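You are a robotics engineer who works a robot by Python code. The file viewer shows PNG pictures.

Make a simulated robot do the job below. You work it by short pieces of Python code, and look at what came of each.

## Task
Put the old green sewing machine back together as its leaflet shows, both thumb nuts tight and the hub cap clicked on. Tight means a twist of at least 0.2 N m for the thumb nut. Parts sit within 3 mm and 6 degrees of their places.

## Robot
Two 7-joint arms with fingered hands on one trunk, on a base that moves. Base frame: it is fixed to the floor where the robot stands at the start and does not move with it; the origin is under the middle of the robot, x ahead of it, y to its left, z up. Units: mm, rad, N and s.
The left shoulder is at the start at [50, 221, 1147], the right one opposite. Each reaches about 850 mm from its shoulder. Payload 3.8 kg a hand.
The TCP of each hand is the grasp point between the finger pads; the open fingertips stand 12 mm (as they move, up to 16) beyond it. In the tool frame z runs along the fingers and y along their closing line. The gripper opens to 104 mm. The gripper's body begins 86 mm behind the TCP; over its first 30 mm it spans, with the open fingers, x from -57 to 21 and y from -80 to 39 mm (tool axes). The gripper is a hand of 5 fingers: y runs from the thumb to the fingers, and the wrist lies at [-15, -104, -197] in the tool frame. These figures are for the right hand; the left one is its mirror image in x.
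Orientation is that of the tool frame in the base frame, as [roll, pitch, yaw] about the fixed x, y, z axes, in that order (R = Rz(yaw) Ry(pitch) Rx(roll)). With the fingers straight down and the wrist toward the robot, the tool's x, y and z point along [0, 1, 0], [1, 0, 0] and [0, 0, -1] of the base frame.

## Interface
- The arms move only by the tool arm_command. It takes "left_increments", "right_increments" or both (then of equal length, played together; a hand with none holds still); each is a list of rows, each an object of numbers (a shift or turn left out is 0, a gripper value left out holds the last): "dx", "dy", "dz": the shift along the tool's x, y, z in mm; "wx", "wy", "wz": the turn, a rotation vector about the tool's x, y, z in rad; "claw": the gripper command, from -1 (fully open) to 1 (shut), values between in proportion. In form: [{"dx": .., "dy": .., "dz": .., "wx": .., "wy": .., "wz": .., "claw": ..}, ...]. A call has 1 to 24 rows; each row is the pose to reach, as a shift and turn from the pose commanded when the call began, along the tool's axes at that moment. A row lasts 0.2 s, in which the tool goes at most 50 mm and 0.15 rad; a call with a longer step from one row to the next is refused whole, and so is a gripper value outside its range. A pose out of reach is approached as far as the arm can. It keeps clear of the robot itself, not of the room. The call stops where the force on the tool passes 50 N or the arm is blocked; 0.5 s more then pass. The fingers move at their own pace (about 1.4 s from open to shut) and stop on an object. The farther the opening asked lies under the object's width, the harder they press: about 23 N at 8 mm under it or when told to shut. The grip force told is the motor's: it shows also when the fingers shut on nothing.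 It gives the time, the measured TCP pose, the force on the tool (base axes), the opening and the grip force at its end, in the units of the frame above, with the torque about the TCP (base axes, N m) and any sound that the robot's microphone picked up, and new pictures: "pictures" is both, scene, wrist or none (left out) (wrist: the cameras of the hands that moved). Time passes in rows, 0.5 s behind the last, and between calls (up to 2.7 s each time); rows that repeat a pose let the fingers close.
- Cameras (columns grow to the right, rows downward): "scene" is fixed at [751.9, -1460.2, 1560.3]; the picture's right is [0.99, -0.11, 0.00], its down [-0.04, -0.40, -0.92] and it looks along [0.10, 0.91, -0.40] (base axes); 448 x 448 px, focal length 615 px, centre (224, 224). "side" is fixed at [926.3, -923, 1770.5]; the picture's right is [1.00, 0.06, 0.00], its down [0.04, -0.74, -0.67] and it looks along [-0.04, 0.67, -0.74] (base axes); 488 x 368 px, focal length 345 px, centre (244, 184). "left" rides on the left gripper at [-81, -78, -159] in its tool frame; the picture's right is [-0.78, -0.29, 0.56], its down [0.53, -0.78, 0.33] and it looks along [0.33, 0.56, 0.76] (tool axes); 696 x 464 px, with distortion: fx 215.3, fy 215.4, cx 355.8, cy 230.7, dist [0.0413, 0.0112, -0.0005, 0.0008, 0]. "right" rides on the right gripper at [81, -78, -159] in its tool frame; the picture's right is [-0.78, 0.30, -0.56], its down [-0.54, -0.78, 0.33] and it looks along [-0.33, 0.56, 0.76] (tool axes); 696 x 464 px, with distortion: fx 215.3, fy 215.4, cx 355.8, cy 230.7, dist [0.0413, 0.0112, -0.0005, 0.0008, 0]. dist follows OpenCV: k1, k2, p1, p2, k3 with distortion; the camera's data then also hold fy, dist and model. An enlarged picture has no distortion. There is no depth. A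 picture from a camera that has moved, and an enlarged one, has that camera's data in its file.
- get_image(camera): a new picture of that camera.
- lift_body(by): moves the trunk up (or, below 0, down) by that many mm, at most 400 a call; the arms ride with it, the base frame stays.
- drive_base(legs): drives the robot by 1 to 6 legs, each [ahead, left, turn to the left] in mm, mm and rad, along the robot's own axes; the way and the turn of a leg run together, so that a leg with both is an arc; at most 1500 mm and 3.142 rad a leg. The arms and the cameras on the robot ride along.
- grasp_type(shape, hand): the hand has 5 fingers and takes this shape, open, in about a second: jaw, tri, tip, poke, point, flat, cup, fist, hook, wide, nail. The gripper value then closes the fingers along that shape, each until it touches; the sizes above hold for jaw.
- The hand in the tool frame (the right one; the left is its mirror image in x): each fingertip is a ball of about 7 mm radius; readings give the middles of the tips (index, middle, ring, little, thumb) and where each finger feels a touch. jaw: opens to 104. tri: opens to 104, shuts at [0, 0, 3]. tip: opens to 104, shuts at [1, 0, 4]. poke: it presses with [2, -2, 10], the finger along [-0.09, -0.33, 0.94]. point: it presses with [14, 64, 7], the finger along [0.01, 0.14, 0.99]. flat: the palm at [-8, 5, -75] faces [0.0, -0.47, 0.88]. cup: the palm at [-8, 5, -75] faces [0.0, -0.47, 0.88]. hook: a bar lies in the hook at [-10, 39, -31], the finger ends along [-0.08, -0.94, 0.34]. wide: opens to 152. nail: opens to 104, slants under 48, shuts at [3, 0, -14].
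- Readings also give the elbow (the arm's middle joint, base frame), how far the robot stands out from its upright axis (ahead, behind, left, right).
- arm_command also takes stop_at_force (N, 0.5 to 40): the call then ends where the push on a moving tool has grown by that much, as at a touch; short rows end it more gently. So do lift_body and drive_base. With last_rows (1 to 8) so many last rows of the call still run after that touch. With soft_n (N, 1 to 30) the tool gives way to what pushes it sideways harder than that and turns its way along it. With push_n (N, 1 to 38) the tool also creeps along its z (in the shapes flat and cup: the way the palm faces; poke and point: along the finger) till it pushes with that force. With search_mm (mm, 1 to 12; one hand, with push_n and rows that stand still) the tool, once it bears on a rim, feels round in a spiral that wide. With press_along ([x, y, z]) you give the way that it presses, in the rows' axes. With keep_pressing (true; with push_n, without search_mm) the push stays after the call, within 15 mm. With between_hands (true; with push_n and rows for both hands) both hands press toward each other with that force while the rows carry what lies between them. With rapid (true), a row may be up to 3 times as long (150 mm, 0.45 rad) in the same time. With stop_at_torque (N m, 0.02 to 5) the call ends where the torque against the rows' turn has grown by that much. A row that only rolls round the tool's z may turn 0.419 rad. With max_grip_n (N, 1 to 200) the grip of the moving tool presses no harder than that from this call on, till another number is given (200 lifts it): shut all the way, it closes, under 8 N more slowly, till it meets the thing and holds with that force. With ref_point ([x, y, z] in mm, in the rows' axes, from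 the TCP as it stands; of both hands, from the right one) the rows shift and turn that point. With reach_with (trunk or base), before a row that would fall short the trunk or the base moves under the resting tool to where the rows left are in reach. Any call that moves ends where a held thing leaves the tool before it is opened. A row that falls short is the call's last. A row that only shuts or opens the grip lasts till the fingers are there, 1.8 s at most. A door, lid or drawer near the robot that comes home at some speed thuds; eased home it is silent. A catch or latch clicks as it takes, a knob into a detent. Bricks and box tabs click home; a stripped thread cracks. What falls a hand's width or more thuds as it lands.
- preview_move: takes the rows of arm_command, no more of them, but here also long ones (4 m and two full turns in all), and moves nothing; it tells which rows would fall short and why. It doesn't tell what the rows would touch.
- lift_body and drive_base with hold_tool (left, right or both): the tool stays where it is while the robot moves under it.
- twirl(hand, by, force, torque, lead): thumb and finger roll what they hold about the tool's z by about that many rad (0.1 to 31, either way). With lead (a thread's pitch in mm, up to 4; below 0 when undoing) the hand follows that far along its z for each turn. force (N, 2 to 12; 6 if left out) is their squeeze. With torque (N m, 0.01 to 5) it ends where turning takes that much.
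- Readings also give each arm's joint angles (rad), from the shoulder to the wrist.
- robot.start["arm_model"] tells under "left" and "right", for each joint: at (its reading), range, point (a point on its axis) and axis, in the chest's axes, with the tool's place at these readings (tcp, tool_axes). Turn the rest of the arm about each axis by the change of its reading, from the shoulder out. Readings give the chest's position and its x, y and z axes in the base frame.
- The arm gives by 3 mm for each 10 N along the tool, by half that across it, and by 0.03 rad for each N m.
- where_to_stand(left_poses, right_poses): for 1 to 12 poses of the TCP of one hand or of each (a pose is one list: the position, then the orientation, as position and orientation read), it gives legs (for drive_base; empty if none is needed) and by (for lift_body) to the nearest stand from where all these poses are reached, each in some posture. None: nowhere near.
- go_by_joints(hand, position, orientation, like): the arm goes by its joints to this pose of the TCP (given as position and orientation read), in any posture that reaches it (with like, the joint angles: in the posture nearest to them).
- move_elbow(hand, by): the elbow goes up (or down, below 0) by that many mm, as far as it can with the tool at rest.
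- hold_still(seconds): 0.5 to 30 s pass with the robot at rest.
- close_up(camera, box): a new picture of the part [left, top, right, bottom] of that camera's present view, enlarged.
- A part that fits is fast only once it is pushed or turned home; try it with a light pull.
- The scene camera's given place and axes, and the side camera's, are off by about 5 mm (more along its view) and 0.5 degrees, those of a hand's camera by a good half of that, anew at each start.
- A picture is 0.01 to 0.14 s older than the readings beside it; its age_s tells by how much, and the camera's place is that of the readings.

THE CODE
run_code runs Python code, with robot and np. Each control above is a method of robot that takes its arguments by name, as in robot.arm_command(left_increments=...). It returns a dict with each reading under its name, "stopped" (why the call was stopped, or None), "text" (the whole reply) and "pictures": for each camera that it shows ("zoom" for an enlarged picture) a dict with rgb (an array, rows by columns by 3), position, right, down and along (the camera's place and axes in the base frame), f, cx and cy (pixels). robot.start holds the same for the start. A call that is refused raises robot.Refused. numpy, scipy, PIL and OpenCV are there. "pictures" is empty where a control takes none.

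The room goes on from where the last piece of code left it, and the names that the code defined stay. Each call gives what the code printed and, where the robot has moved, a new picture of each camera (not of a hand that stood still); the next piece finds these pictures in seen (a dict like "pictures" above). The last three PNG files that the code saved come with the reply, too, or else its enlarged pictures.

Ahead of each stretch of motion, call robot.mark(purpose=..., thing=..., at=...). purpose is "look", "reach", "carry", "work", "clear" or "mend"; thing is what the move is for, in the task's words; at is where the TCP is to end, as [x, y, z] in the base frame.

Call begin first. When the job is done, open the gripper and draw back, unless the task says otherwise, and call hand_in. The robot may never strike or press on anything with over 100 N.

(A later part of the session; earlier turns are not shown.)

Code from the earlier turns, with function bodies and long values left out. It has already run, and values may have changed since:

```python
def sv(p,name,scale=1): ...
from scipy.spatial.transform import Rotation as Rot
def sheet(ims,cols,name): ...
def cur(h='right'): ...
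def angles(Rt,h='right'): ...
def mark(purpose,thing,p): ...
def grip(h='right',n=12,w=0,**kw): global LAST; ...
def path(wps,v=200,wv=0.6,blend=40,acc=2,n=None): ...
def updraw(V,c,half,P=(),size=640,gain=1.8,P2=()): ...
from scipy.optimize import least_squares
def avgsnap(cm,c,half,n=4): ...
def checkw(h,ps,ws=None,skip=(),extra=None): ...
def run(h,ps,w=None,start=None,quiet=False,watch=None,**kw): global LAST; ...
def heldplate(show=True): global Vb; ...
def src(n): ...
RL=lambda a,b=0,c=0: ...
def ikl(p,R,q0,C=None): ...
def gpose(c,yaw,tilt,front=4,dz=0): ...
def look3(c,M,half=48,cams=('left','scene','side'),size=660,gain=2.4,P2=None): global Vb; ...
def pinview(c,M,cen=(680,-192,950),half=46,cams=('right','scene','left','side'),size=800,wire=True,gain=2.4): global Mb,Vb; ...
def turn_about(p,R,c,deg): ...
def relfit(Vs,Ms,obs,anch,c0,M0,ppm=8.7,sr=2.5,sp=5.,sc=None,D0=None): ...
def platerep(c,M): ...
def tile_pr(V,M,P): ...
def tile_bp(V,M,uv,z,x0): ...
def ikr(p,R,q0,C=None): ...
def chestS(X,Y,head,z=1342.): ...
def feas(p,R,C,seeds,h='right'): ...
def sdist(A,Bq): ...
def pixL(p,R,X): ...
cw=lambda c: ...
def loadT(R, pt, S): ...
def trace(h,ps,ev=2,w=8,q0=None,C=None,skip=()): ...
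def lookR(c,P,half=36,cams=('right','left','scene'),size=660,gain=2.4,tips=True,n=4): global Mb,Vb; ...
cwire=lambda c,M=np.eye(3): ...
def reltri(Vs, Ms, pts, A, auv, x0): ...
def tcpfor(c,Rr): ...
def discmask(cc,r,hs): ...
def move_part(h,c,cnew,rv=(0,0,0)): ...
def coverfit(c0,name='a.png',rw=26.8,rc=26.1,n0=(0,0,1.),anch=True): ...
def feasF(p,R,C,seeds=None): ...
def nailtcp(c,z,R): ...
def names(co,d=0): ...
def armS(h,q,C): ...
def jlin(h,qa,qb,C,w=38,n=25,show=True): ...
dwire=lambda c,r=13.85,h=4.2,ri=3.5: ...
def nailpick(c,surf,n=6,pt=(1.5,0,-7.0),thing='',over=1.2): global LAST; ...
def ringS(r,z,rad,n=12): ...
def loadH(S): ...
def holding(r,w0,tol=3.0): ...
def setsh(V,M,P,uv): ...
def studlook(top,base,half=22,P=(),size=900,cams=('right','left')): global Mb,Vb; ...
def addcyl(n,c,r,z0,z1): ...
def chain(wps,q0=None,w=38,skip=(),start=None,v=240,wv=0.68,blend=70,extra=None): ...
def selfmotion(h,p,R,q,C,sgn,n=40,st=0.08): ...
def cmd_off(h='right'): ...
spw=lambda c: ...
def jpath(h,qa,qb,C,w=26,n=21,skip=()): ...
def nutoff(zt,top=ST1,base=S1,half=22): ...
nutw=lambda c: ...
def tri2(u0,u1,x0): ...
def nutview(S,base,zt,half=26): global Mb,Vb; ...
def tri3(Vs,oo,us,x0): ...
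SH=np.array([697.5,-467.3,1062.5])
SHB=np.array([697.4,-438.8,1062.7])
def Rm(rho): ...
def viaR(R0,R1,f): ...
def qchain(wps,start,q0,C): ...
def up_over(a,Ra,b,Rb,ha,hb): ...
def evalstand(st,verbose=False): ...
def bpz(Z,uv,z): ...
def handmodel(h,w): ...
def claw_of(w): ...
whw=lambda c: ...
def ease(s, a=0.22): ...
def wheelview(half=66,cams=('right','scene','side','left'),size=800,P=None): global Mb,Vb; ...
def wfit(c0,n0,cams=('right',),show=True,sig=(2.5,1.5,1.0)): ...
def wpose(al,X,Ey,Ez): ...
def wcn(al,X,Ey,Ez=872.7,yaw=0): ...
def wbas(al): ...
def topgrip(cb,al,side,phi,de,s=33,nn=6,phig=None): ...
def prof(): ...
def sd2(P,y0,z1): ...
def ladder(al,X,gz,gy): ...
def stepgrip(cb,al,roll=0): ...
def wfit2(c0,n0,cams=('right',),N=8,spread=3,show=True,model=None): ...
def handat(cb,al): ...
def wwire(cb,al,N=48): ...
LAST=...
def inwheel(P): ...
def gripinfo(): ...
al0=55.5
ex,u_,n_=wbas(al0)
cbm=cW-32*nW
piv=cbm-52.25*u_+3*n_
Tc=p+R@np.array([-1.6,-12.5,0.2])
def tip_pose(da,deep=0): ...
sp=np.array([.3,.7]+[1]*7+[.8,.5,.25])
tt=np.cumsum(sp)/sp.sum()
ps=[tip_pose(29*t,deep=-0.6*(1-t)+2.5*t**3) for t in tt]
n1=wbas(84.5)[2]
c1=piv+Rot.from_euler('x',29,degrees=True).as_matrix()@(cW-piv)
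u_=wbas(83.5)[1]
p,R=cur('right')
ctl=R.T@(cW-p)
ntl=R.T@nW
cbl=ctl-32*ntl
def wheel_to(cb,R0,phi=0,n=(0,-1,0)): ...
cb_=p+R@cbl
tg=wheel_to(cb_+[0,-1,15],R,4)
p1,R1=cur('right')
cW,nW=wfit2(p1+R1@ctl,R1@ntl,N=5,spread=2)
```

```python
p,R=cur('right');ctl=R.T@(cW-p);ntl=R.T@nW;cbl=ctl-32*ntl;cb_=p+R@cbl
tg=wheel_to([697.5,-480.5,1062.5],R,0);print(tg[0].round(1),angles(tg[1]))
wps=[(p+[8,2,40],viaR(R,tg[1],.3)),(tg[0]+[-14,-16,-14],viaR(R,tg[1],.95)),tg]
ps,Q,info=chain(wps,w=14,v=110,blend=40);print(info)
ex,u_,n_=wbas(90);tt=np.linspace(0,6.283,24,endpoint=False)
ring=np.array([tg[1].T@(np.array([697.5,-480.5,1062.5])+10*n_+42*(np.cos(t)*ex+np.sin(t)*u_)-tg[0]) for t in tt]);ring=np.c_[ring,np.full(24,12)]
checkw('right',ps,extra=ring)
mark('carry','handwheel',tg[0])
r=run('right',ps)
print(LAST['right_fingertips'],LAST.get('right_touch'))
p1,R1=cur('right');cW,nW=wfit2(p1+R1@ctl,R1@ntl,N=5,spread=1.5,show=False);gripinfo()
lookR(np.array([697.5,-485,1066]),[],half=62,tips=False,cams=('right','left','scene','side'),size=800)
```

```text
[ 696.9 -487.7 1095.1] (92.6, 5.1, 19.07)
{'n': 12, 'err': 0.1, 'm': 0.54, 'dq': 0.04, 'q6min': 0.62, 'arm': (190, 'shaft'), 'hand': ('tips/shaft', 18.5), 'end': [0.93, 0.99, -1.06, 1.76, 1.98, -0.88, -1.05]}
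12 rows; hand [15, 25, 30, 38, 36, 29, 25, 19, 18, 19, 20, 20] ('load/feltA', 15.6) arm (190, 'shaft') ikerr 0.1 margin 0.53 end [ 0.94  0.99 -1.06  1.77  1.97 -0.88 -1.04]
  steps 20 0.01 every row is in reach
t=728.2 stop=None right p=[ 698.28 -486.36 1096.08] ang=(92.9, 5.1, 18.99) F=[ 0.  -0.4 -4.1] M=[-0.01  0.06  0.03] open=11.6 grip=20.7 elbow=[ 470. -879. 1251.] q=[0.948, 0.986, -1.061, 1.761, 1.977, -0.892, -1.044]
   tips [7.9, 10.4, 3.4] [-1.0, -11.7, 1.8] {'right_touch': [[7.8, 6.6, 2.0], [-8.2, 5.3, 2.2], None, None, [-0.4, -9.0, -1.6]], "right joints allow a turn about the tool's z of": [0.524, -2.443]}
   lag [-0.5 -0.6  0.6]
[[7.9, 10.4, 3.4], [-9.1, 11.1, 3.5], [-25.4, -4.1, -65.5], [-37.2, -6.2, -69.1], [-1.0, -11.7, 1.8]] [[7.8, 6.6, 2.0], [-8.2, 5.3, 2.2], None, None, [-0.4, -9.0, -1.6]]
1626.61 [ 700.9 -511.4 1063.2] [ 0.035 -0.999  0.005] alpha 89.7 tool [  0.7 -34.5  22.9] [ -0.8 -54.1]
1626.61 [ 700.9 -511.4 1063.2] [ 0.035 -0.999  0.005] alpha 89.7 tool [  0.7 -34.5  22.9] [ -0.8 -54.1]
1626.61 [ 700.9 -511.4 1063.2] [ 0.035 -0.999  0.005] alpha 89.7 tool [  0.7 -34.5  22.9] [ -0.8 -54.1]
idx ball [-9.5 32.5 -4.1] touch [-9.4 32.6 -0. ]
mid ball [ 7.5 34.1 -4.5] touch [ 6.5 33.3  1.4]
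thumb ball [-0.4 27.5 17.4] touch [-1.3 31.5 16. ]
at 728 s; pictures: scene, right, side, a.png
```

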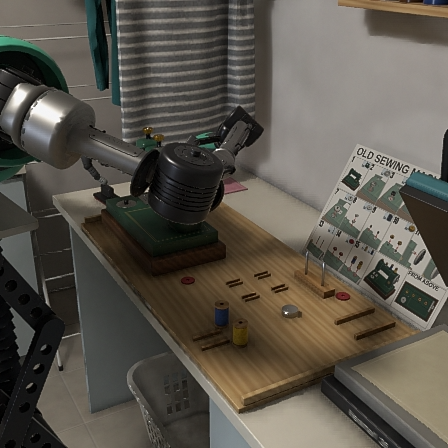

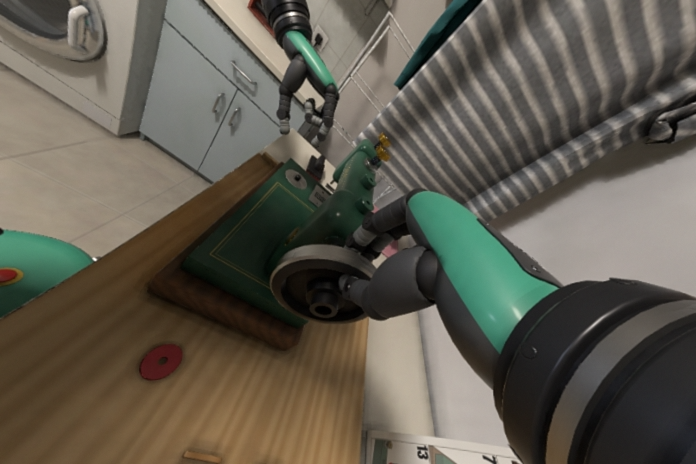

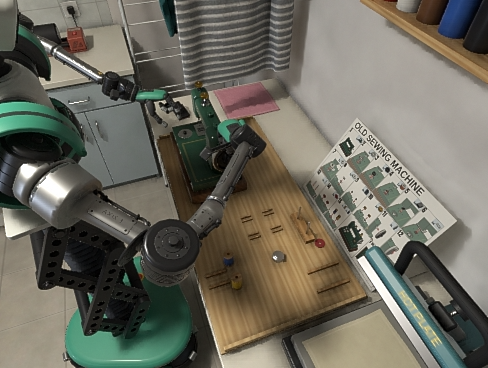

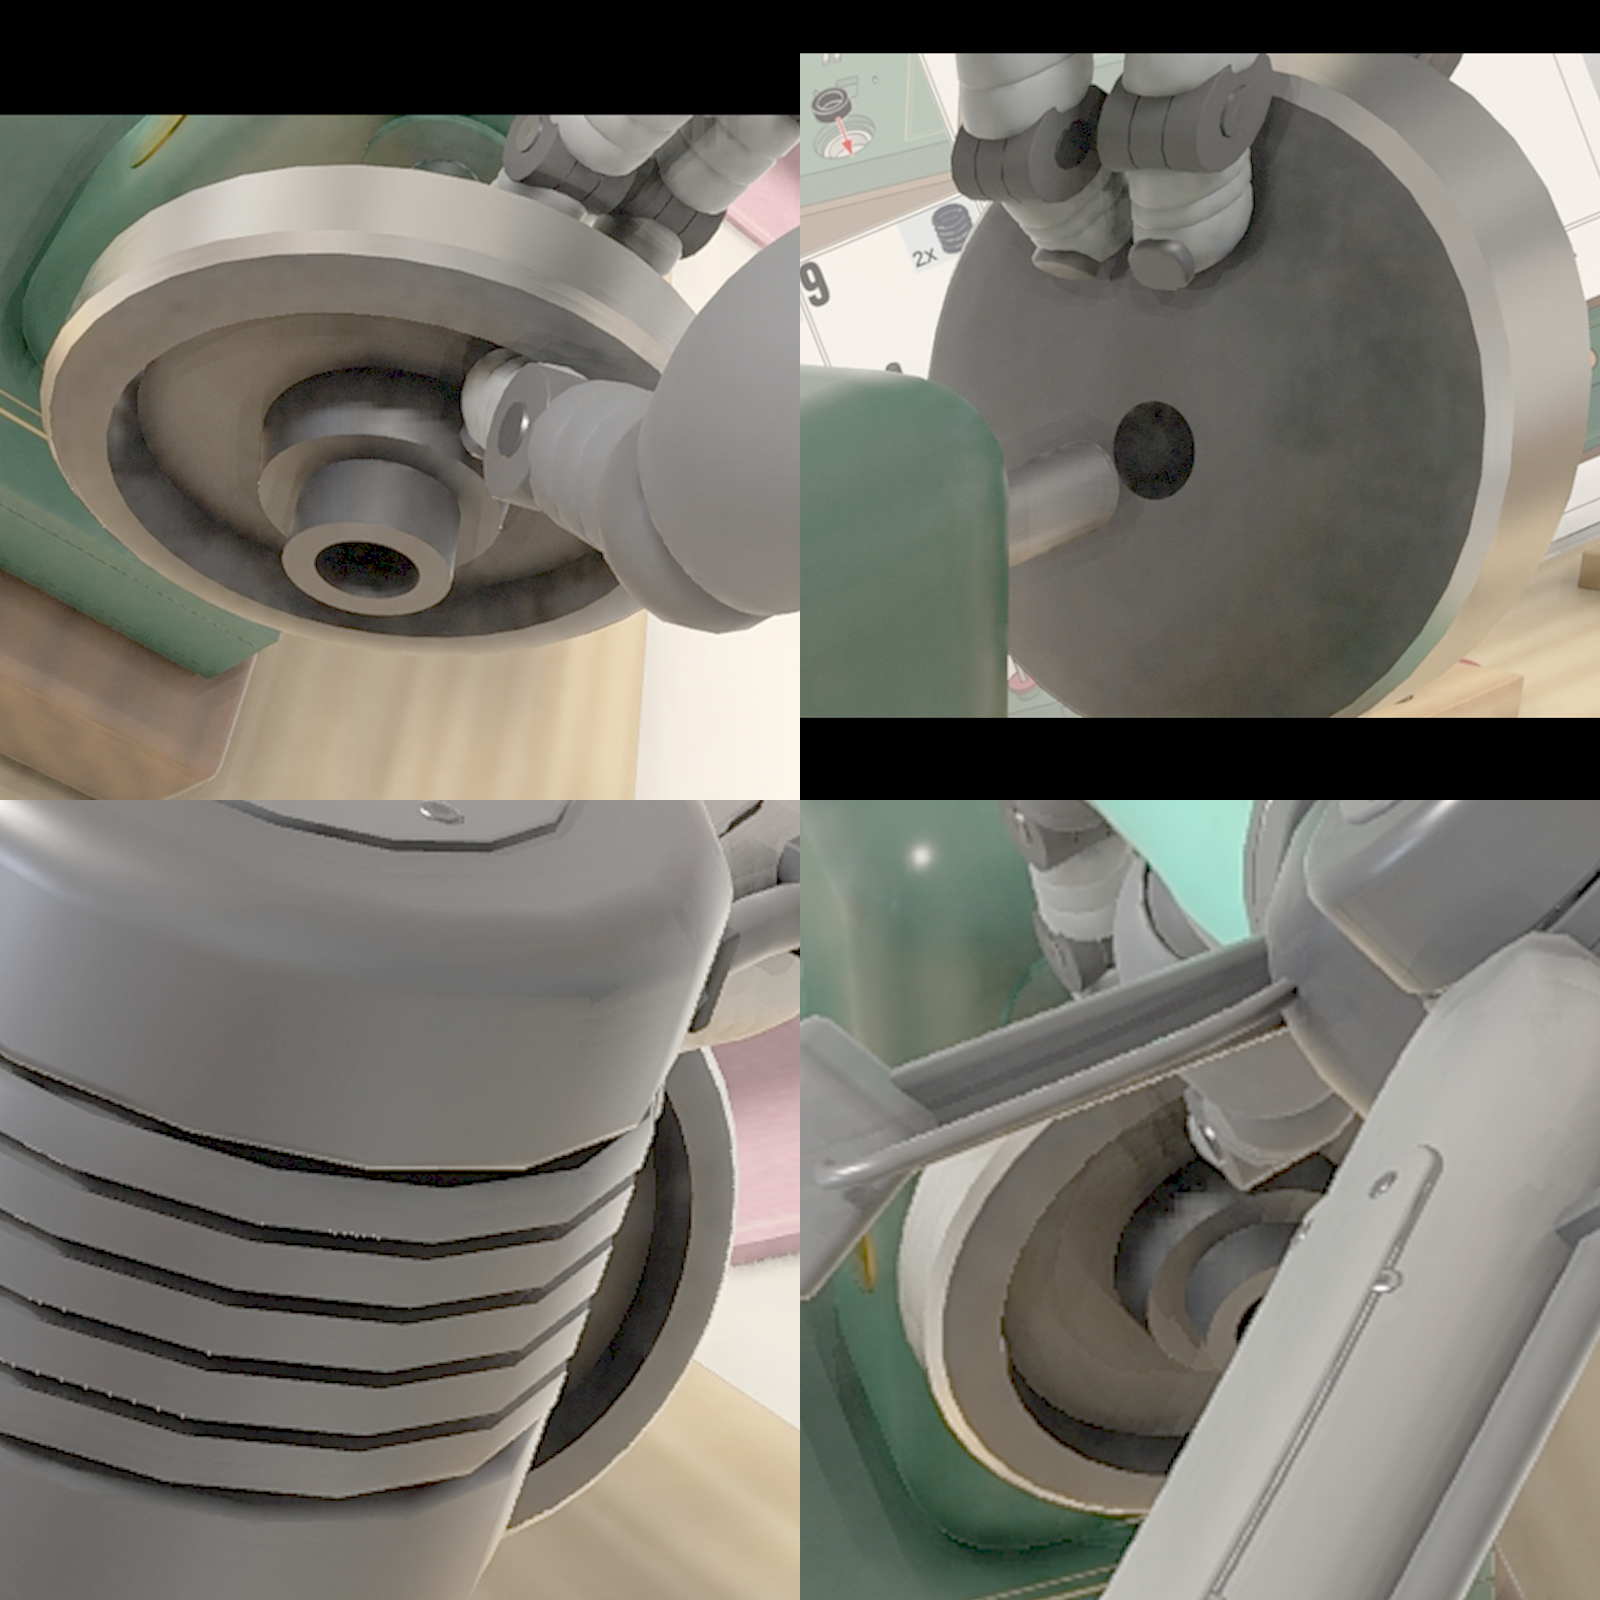

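```python
def ycirc(c,r,N=24):
    t=np.linspace(0,2*np.pi,N,endpoint=False);return np.array(c)+r*np.c_[np.cos(t),0*t,np.sin(t)]
print(SH,SHB)
cbn=cW-32*nW;print(cbn)
VL=avgsnap('left',SH+[0,-6,0],28);VR=avgsnap('right',SH+[0,20,0],45);VS=avgsnap('side',SH+[0,20,0],45)
oL=updraw(VL,SH+[0,-6,0],20,P=ycirc(cbn,7.5),P2=ycirc(SH,7),size=900,gain=3.0)
oR=updraw(VR,SH+[0,28,0],32,P=ycirc(cbn+[0,-3,0],52.25,120),P2=np.r_[ycirc(SHB,7),ycirc(SHB,16,48)],size=900,gain=3.0)
sheet([oL[0],oR[0]],2,'a.png')
```

```text
[ 697.5 -467.3 1062.5] [ 697.4 -438.8 1062.7]
[ 699.77919361 -479.46982199 1063.09433108]
at 728 s; pictures: a.png
```

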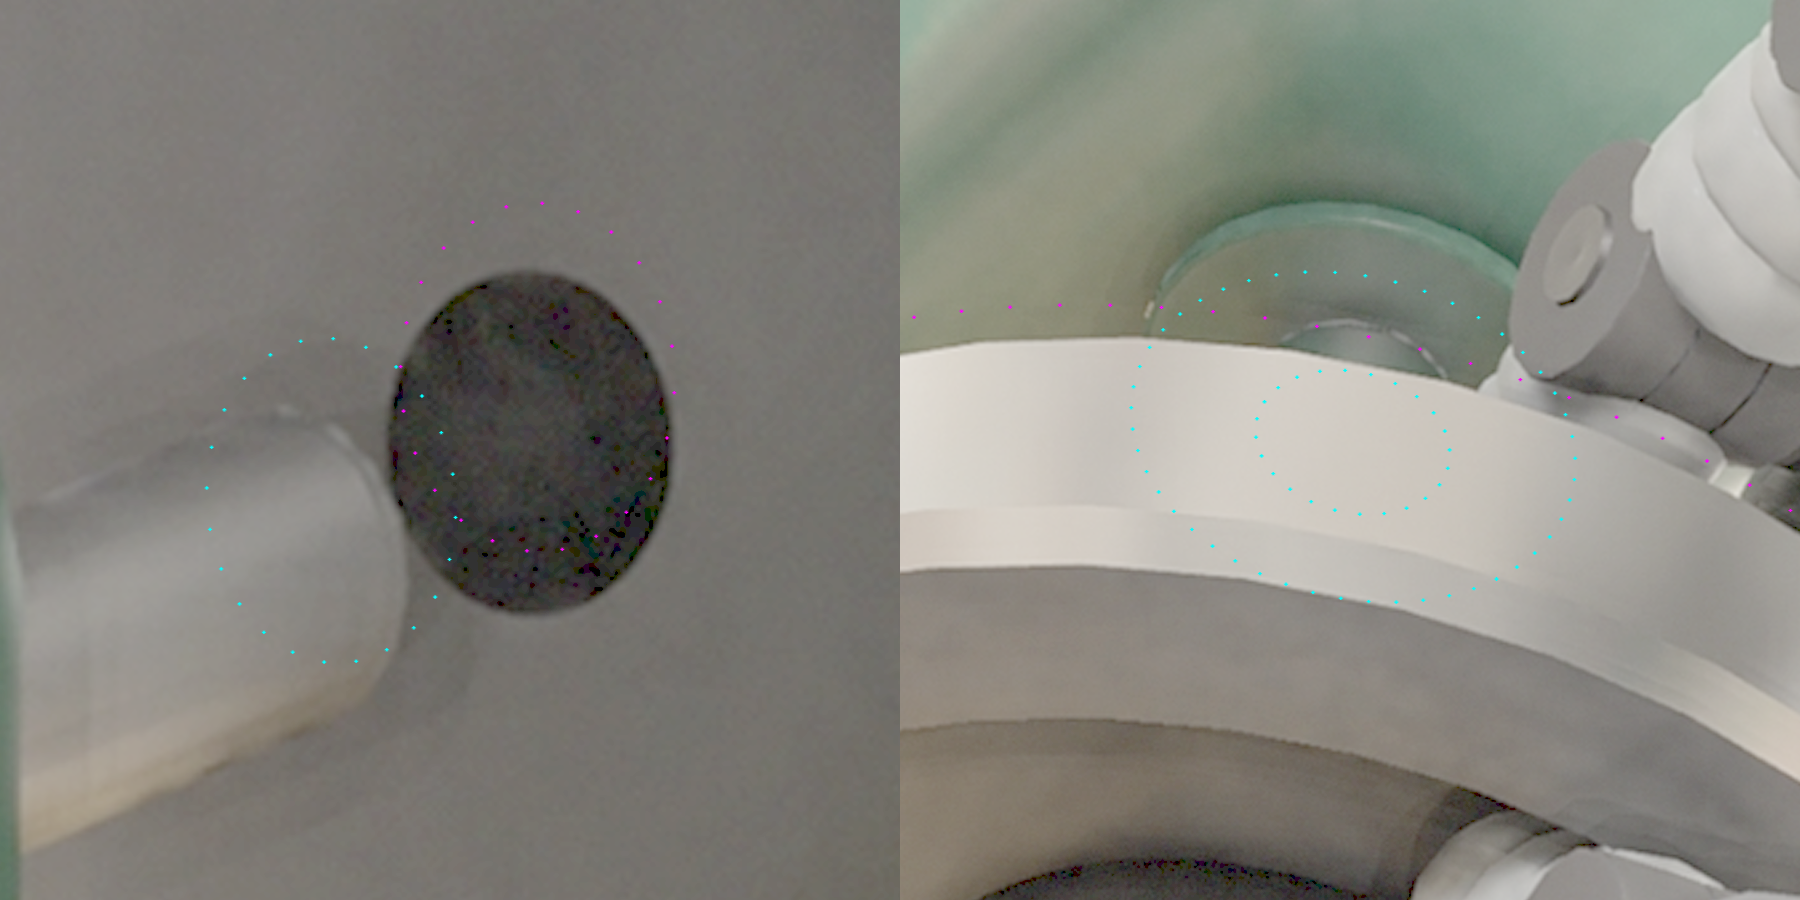

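```python
def relsolve(obs,x0):
    # obs: list of (V,M,anchor3d,anchor_uv,uv)
    def f(x): return np.concatenate([(tile_pr(V,M,x)-tile_pr(V,M,A)-(np.array(uv)-np.array(auv)))/np.linalg.norm(tile_pr(V,M,A+[0,0,1])-tile_pr(V,M,A)) for V,M,A,auv,uv in obs])
    s=least_squares(f,np.array(x0,float));return s.x.round(1),s.fun.round(2)
print(tile_pr(VL,oL[1],SH),tile_pr(VL,oL[1],cbn),tile_pr(VR,oR[1],SHB),tile_pr(VR,oR[1],cbn))
for dn in(0,2):
  for sh in((306,567),(314,565)):
    print(dn,sh,relsolve([(VL,oL[1],SH,sh,(530,442)),(VR,oR[1],SHB,tile_pr(VR,oR[1],SHB)+[15,-50],tile_pr(VR,oR[1],cbn+dn*nW))],cbn))
# tilt from the left view: back rim
VL2=avgsnap('left',cbn,70);sh=np.array([0,0.])
o=updraw(VL2,cbn,60,P=np.r_[ycirc(cbn,50.1,60),ycirc(cbn,7.5)]+[0,0,-3],size=1000,gain=2.4);sv(o[0],'a.png')
```

```text
[328.12563342 501.90375858] [534.00840448 378.85079871] [452.06007151 443.06163785] [363.44684446 910.85796506]
0 (306, 567) (array([ 700.8, -481.9, 1061.7]), array([ 0.49,  0.49,  0.45, -0.1 ]))
0 (314, 565) (array([ 700.9, -481.8, 1061.6]), array([ 0.58,  0.58,  0.53, -0.11]))
2 (306, 567) (array([ 701.5, -483. , 1060.9]), array([ 0.81,  0.81,  0.74, -0.16]))
2 (314, 565) (array([ 701.7, -482.9, 1060.8]), array([ 0.9 ,  0.9 ,  0.83, -0.17]))
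at 728 s; pictures: a.png
```

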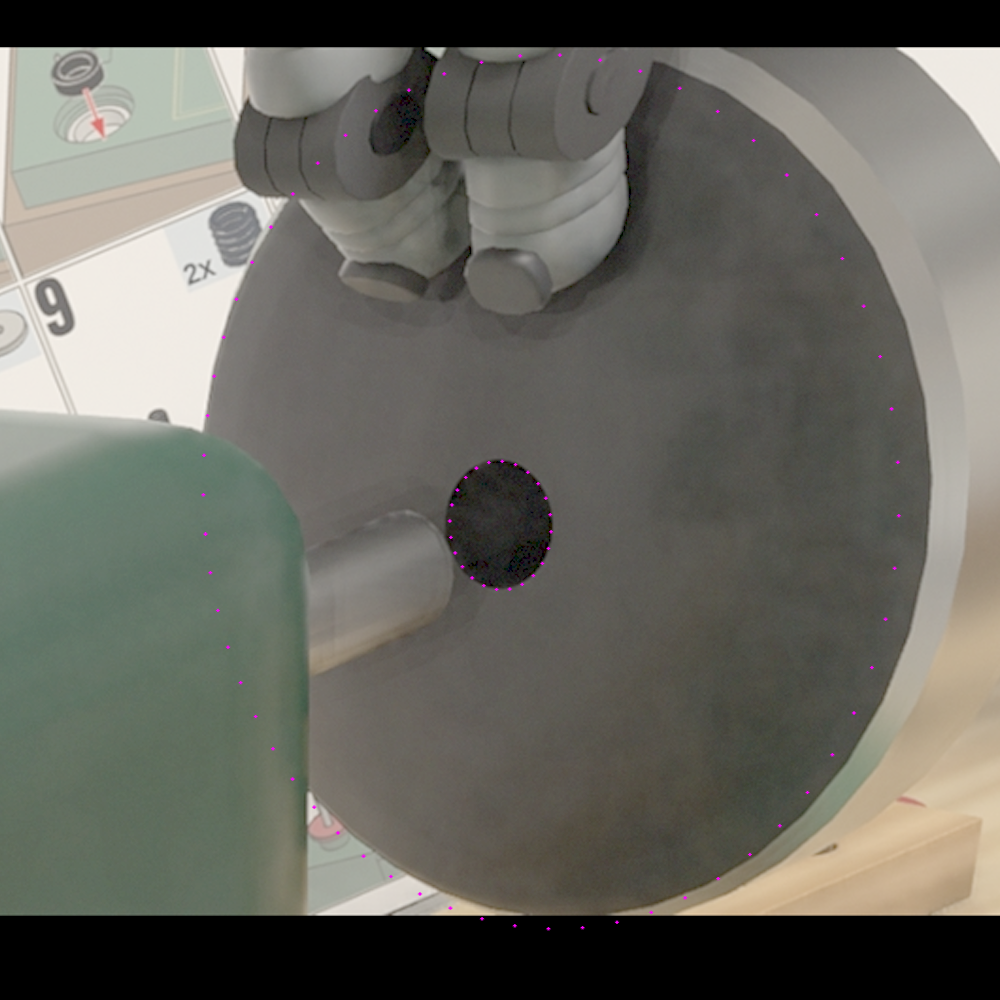

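```python
p,R=cur('right');cbt=np.array([700.4,-481.3,1062.1]);Rz=Rot.from_euler('z',-2.4,degrees=True).as_matrix()
goal=np.array([697.5,-470.3,1062.6]);tg=(goal+Rz@(p-cbt),Rz@R)
cbl=R.T@(cbt-p)
r=run('right',path([(p,R),tg],n=4))
p1,R1=cur('right');cb1=p1+R1@cbl;print('by arm',cb1.round(1))
cW,nW=wfit2(p1+R1@(R.T@(cW-p)),Rz@nW,N=3,spread=1,show=False);cbn=cW-32*nW;print(cbn.round(1))
VL=avgsnap('left',SH+[0,-6,0],28);VR=avgsnap('right',SH+[0,20,0],45)
oL=updraw(VL,SH+[0,-6,0],20,P=ycirc(cb1,7.5),P2=ycirc(SH,7),size=900,gain=3.0)
oR=updraw(VR,SH+[0,28,0],32,P=ycirc(cbn+[0,-3,0],52.25,120),P2=np.r_[ycirc(SHB,7),ycirc(SHB,16,48)],size=900,gain=3.0)
sheet([oL[0],oR[0]],2,'a.png');print(tile_pr(VL,oL[1],SH),tile_pr(VL,oL[1],cb1))
```

```text
t=729.4 stop=None right p=[ 694.76 -474.96 1096.95] ang=(90.41, 5.13, 18.91) F=[ 0.2 -0.1 -4.5] M=[ 0.02  0.01 -0.02] open=11.3 grip=19.9 elbow=[ 470. -880. 1257.] q=[0.969, 0.988, -1.101, 1.801, 1.927, -0.826, -0.958]
   tips [7.9, 10.4, 3.4] [-1.0, -11.7, 1.8] {'right_touch': [[8.3, 6.7, 1.8], [-9.5, 5.6, 2.0], None, None, [-1.0, -8.4, -1.8]], "right joints allow a turn about the tool's z of": [0.524, -2.443]}
   lag [-0.1 -1.1  0.3]
by arm [ 697.1 -470.  1063. ]
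1645.69 [ 696.2 -500.3 1064.3] [-0.003 -1.     0.009] alpha 89.5 tool [  0.7 -34.6  22.6] [ -1.1 -54. ]
1645.69 [ 696.2 -500.3 1064.3] [-0.003 -1.     0.009] alpha 89.5 tool [  0.7 -34.6  22.6] [ -1.1 -54. ]
1645.67 [ 696.2 -500.3 1064.3] [-0.003 -1.     0.009] alpha 89.5 tool [  0.7 -34.6  22.6] [ -1.1 -54. ]
[ 696.3 -468.3 1064.1]
[328.12520654 501.85466976] [391.08901731 468.14280875]
at 729 s; pictures: scene, right, side, a.png
```

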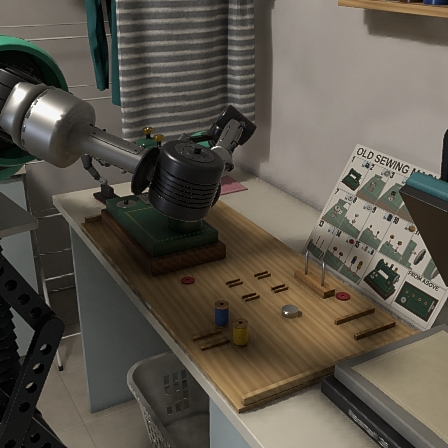

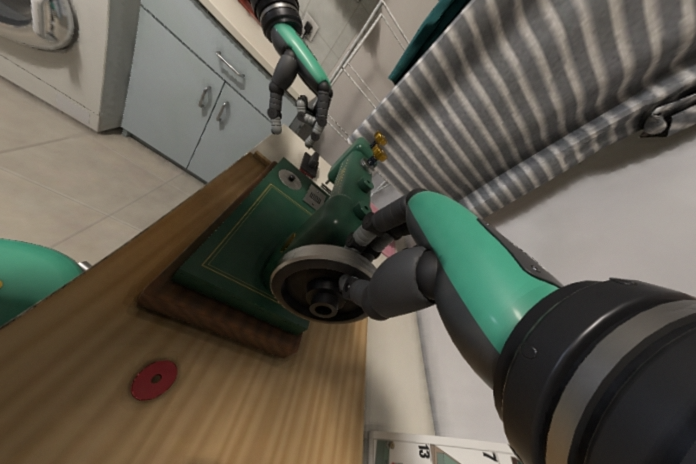

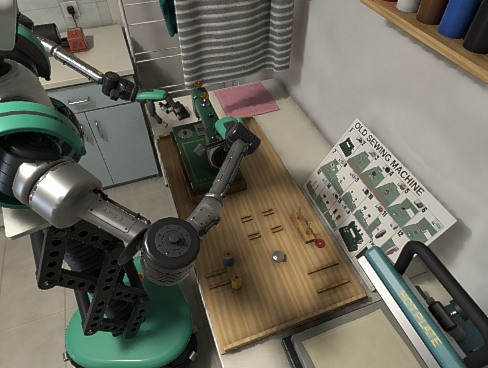

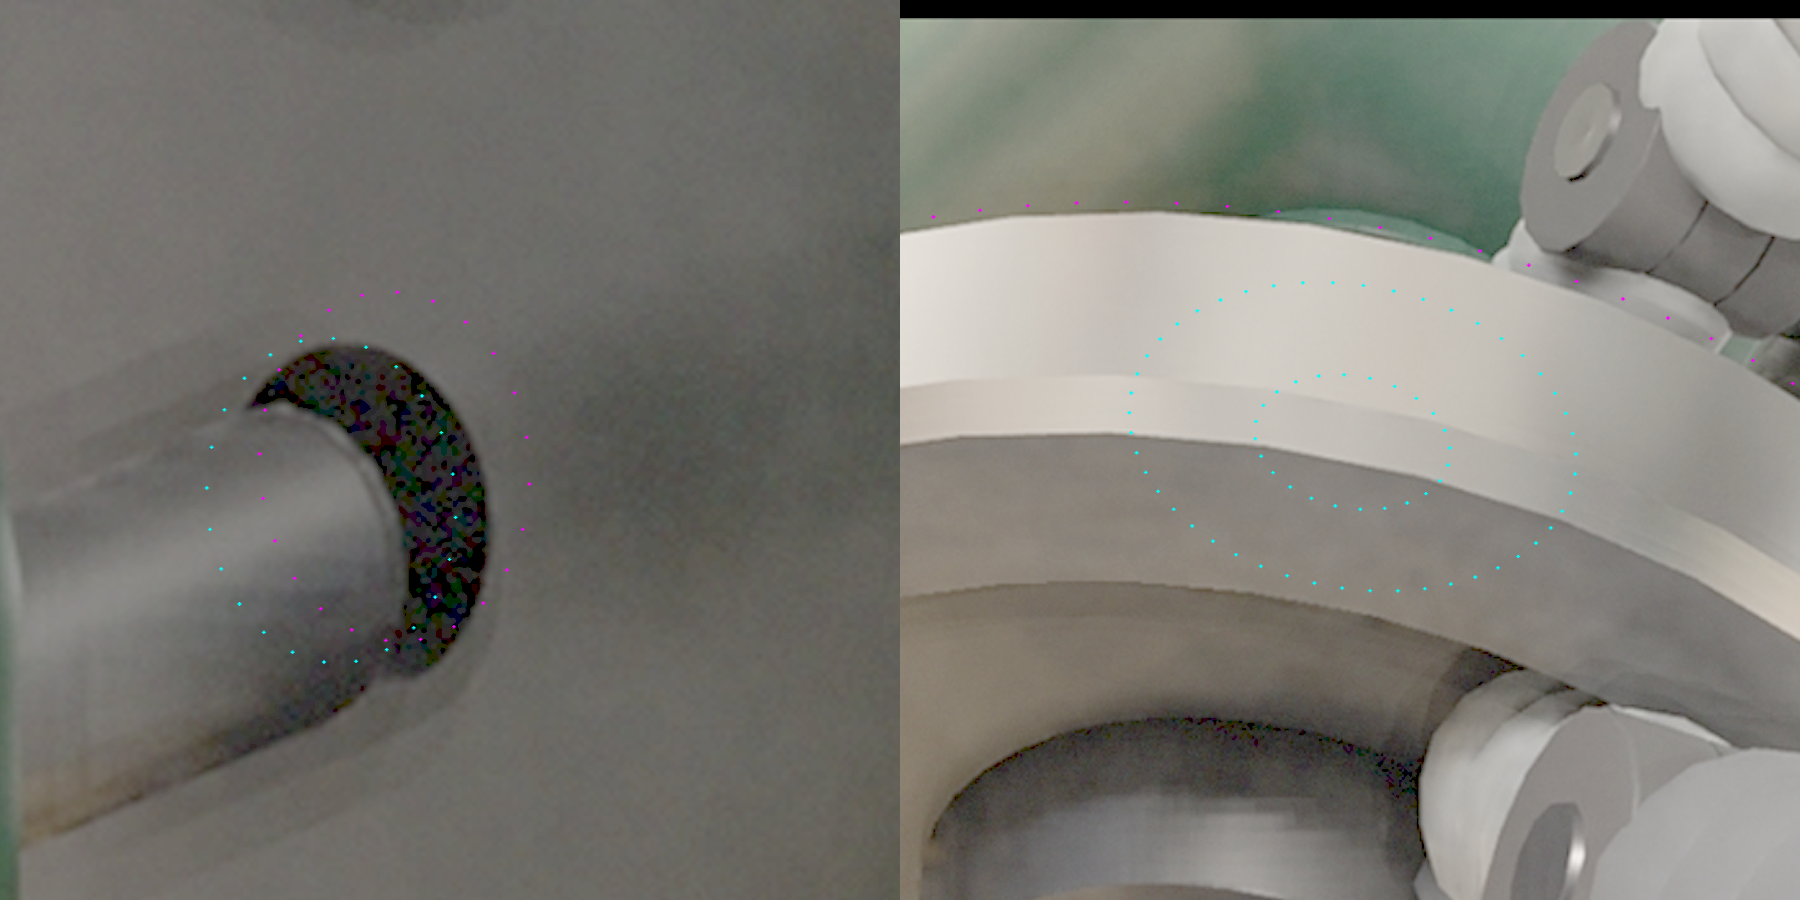

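```python
p,R=cur('right');mark('work','handwheel',p+[0,17,-1])
ps=[(p+d,R) for d in np.array([[0.1,.6,-.9],[.2,2,-1.1],[.2,3.6,-1.1],[.2,5.4,-1.1],[.2,8,-1.1],[.2,11,-1.1],[.2,14,-1.1],[.2,16,-1.1],[.2,17,-1.1]])]
r=run('right',ps,stop_at_force=4)
p1,R1=cur('right');print('moved',(p1-p).round(1),'bore',(p1+R1@cbl).round(1))
VL=avgsnap('left',SH+[0,6,10],50)
oL=updraw(VL,SH+[0,6,14],42,size=900,gain=2.6);sv(oL[0],'a.png')
```

```text
t=731.1 stop=stopped in row 6 (right hand): the force on the tool changed by as much as was asked; the commanded pose now lies on the row's line, as far along as the tool got right p=[ 695.15 -470.28 1094.57] ang=(90.38, 5.12, 18.84) F=[-0.3  0.3 -3.8] M=[0.02 0.   0.01] open=12.0 grip=20.1 elbow=[ 473. -876. 1252.] q=[0.969, 0.974, -1.103, 1.798, 1.911, -0.822, -0.946]
   tips [7.1, 9.4, 2.8] [-0.8, -12.8, 1.7] {'right_touch': [[7.0, 5.3, 1.0], [-8.5, 5.3, 1.6], None, None, [-0.8, -9.7, -1.2]], "right joints allow a turn about the tool's z of": [3.316, -2.443], 'stopped in row 6 (right hand)': "the force on the tool changed by as much as was asked; the commanded pose now lies on the row's line, as far along as the tool got"}
   lag [-0.2 -0.7  1.3]
moved [ 0.4  4.7 -2.4] bore [ 697.5 -465.4 1060.6]
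at 731 s; pictures: scene, right, side, a.png
```

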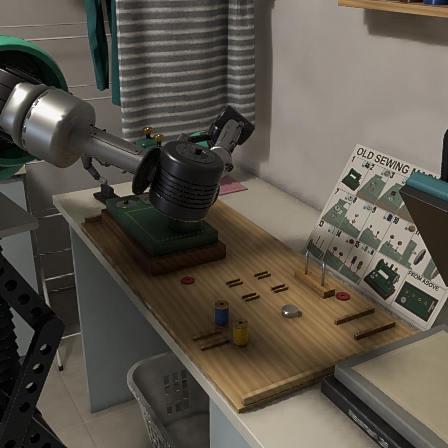

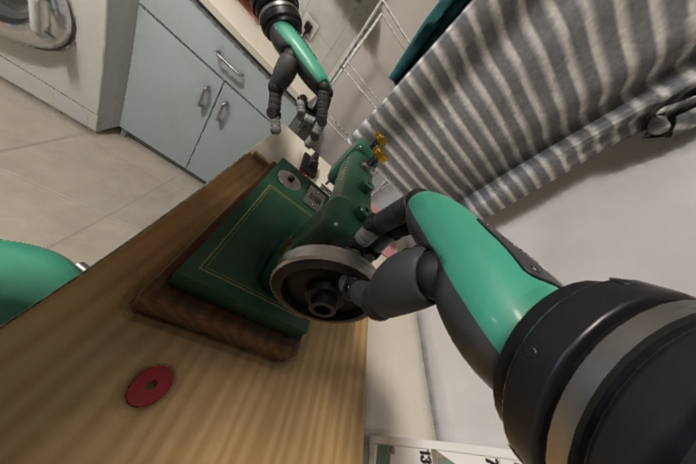

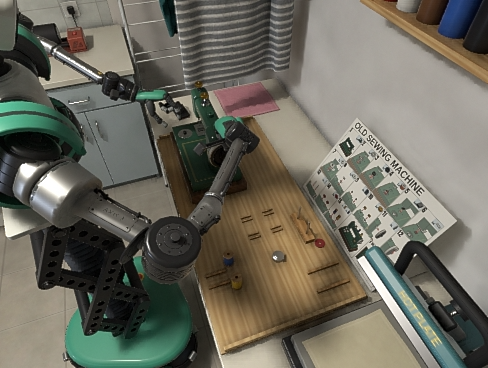

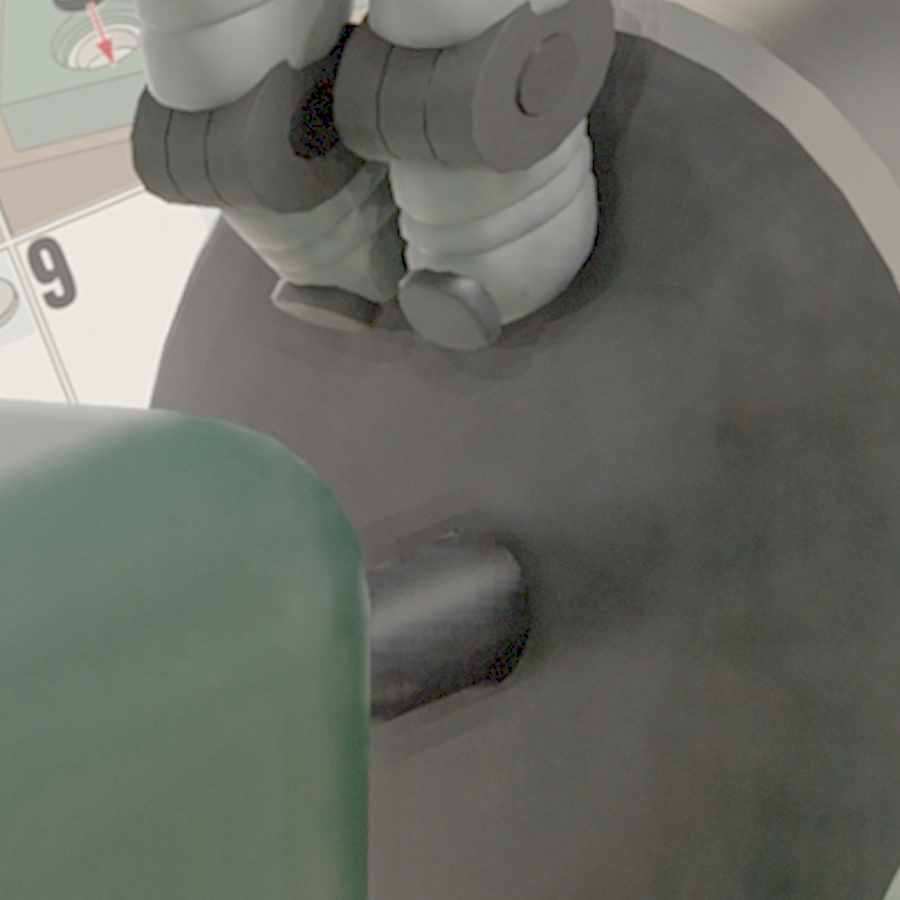

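```python
VL=avgsnap('left',SH+[0,-6,0],28)
oL=updraw(VL,SH+[0,-6,0],20,size=900,gain=3.5);sv(oL[0],'a.png')
cW,nW=wfit2(cW+(p1-p),nW,N=3,spread=1,show=False);print((cW-32*nW).round(1))
```

```text
1653.86 [ 694.8 -496.1 1061.6] [-0.013 -1.    -0.016] alpha 90.9 tool [  2.6 -35.1  22.7] [ -0.5 -54.5]
1653.86 [ 694.8 -496.1 1061.6] [-0.013 -1.    -0.016] alpha 90.9 tool [  2.6 -35.1  22.7] [ -0.5 -54.5]
1653.84 [ 694.8 -496.1 1061.6] [-0.013 -1.    -0.016] alpha 90.9 tool [  2.6 -35.1  22.7] [ -0.5 -54.5]
[ 695.2 -464.1 1062.1]
at 732 s; pictures: a.png
```

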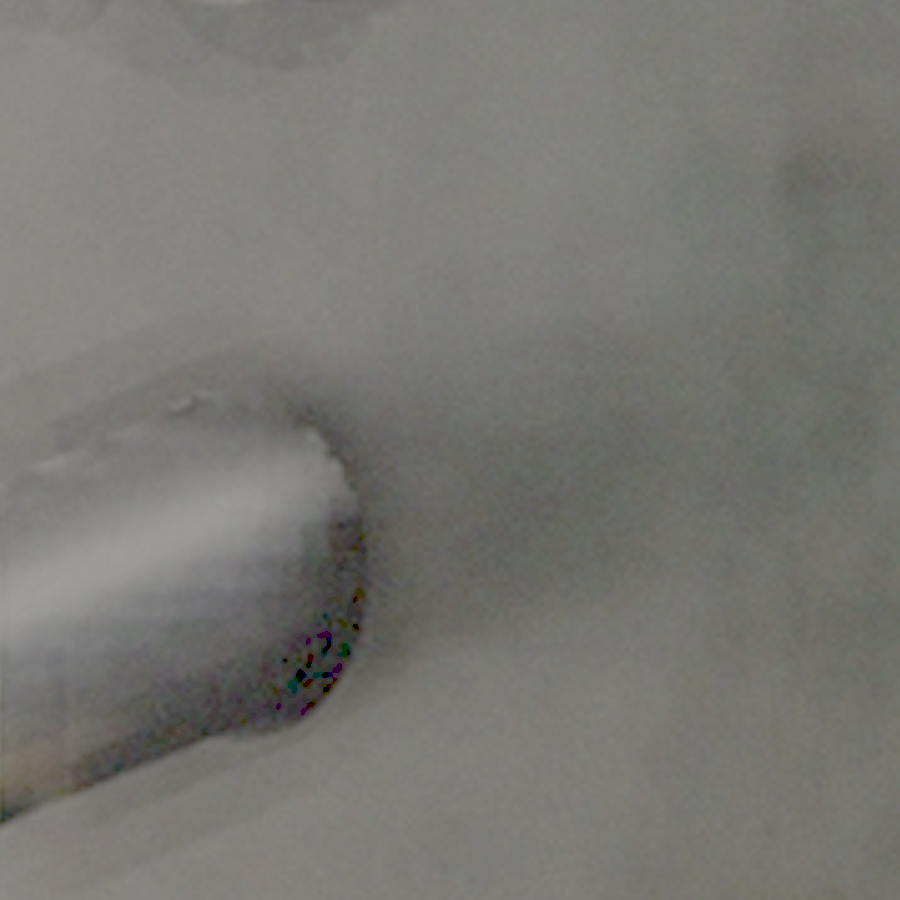

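```python
p,R=cur('right')
ps=[(p+d,R) for d in np.array([[-0.5,.5,.6],[-.8,2.2,.8],[-.8,4.5,.8],[-.8,7,.8],[-.8,9.5,.8],[-.8,11.5,.8],[-.8,12.5,.8]])]
r=run('right',ps,stop_at_force=7)
p1,R1=cur('right');print('moved',(p1-p).round(1),'bore',(p1+R1@cbl).round(1))
cW,nW=wfit2(cW+(p1-p),nW,N=3,spread=1,show=False);print((cW-32*nW).round(1))
VL=avgsnap('left',SH+[0,6,10],50)
oL=updraw(VL,SH+[0,12,20],42,size=900,gain=2.6);sv(oL[0],'a.png')
```

```text
t=733.3 stop=None right p=[ 692.97 -457.53 1094.67] ang=(90.37, 4.97, 18.85) F=[ 0.3 -0.  -5.5] M=[0.02 0.02 0.02] open=12.1 grip=20.0 elbow=[ 476. -870. 1250.] q=[0.981, 0.944, -1.114, 1.796, 1.88, -0.813, -0.909]
   tips [7.6, 9.9, 3.4] [-0.8, -12.8, 1.7] {'right_touch': [[6.8, 5.1, 1.2], [-9.3, 6.1, 1.7], None, None, [-0.9, -9.4, -0.7]], "right joints allow a turn about the tool's z of": [3.316, -2.618]}
   lag [ 1.  -0.8  2.3]
moved [-2.2 12.8  0.1] bore [ 695.2 -452.6 1060.7]
1635.3 [ 694.1 -483.  1061.8] [-0.005 -1.    -0.007] alpha 90.4 tool [  1.1 -34.7  22.8] [ -0.9 -54.3]
1635.3 [ 694.1 -483.  1061.8] [-0.005 -1.    -0.007] alpha 90.4 tool [  1.1 -34.7  22.8] [ -0.9 -54.3]
1635.29 [ 694.1 -483.  1061.8] [-0.005 -1.    -0.007] alpha 90.4 tool [  1.1 -34.7  22.8] [ -0.9 -54.3]
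[ 694.2 -451.  1062.1]
at 735 s; pictures: scene, right, side, a.png
```

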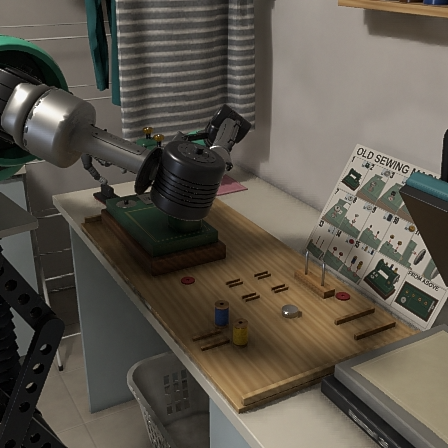

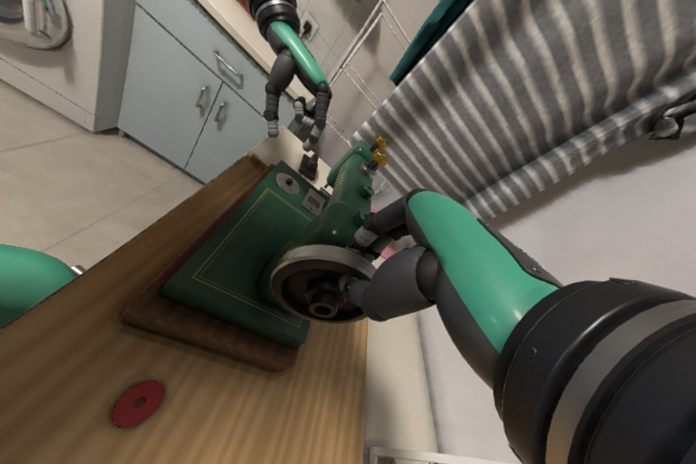

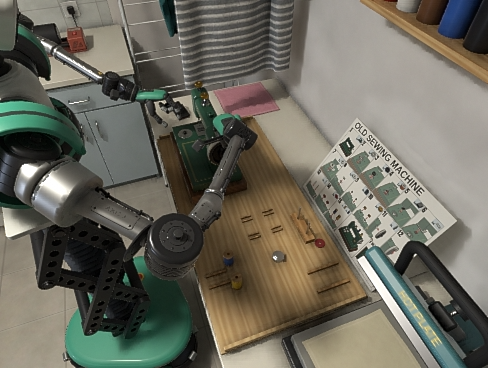

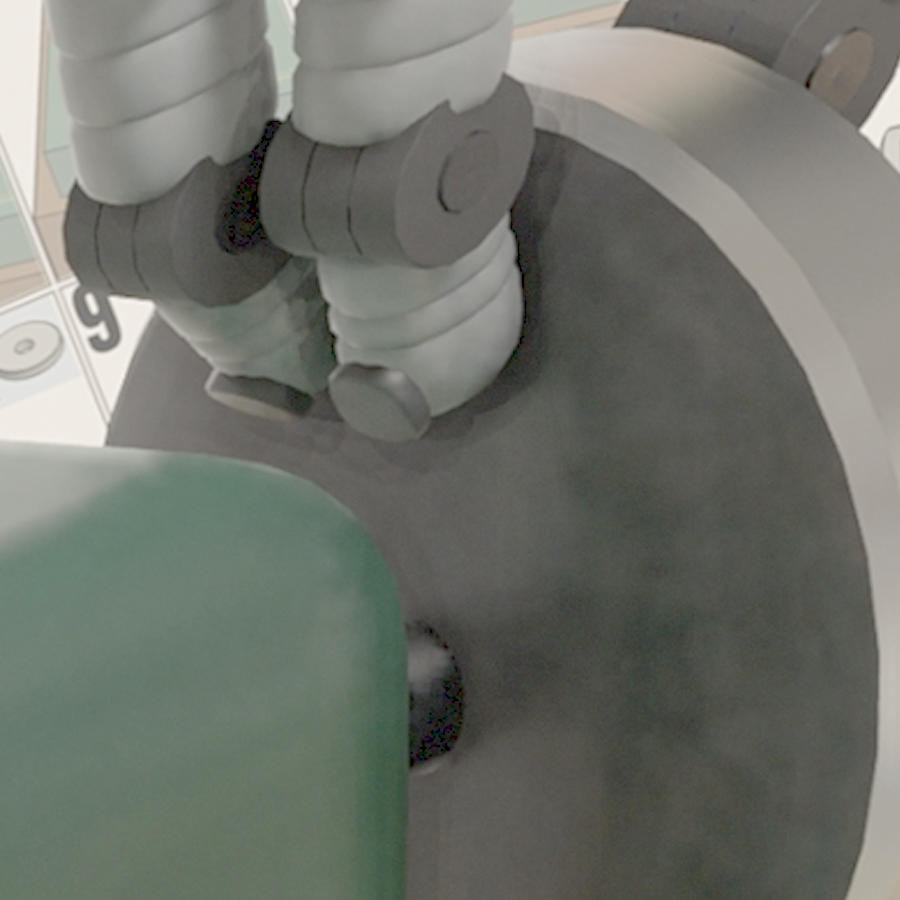

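```python
p,R=cur('right')
ps=[(p+d,R) for d in np.array([[0,1.2,0],[0,3,-.2],[0,4.6,-.3],[0,5.5,-.3]])]
r=run('right',ps,stop_at_force=4)
p1,R1=cur('right');print('moved',(p1-p).round(1),'bore',(p1+R1@cbl).round(1))
f=np.array(LAST['right_fingertips']);print((p1+f@R1.T).round(1))
lookR(np.array([697,-445,1095]),[],half=36,tips=False,cams=('right','left','side'),size=660)
```

```text
t=738.6 stop=None right p=[ 695.57 -452.54 1095.84] ang=(90.39, 5.22, 18.98) F=[-0.1 -1.3 -2.6] M=[ 0.06 -0.01  0.  ] open=10.8 grip=19.8 elbow=[ 479. -867. 1251.] q=[0.984, 0.93, -1.117, 1.791, 1.868, -0.808, -0.897]
   tips [6.0, 8.4, 3.2] [-0.8, -12.8, 1.7] {'right_touch': [[7.4, 5.2, 1.3], [-8.0, 7.3, 2.0], None, None, [-1.1, -9.3, -1.5]], "right joints allow a turn about the tool's z of": [3.316, -2.618]}
   lag [-1.6  0.1  0.5]
moved [2.6 5.  1.2] bore [ 698.  -447.6 1061.9]
[[ 689.8 -443.4 1095. ]
 [ 703.8 -442.  1096.7]
 [ 715.1 -478.3 1158.4]
 [ 726.5 -481.7 1162.1]
 [ 696.6 -464.1 1090.1]]
at 739 s; pictures: scene, right, side, a.png
```

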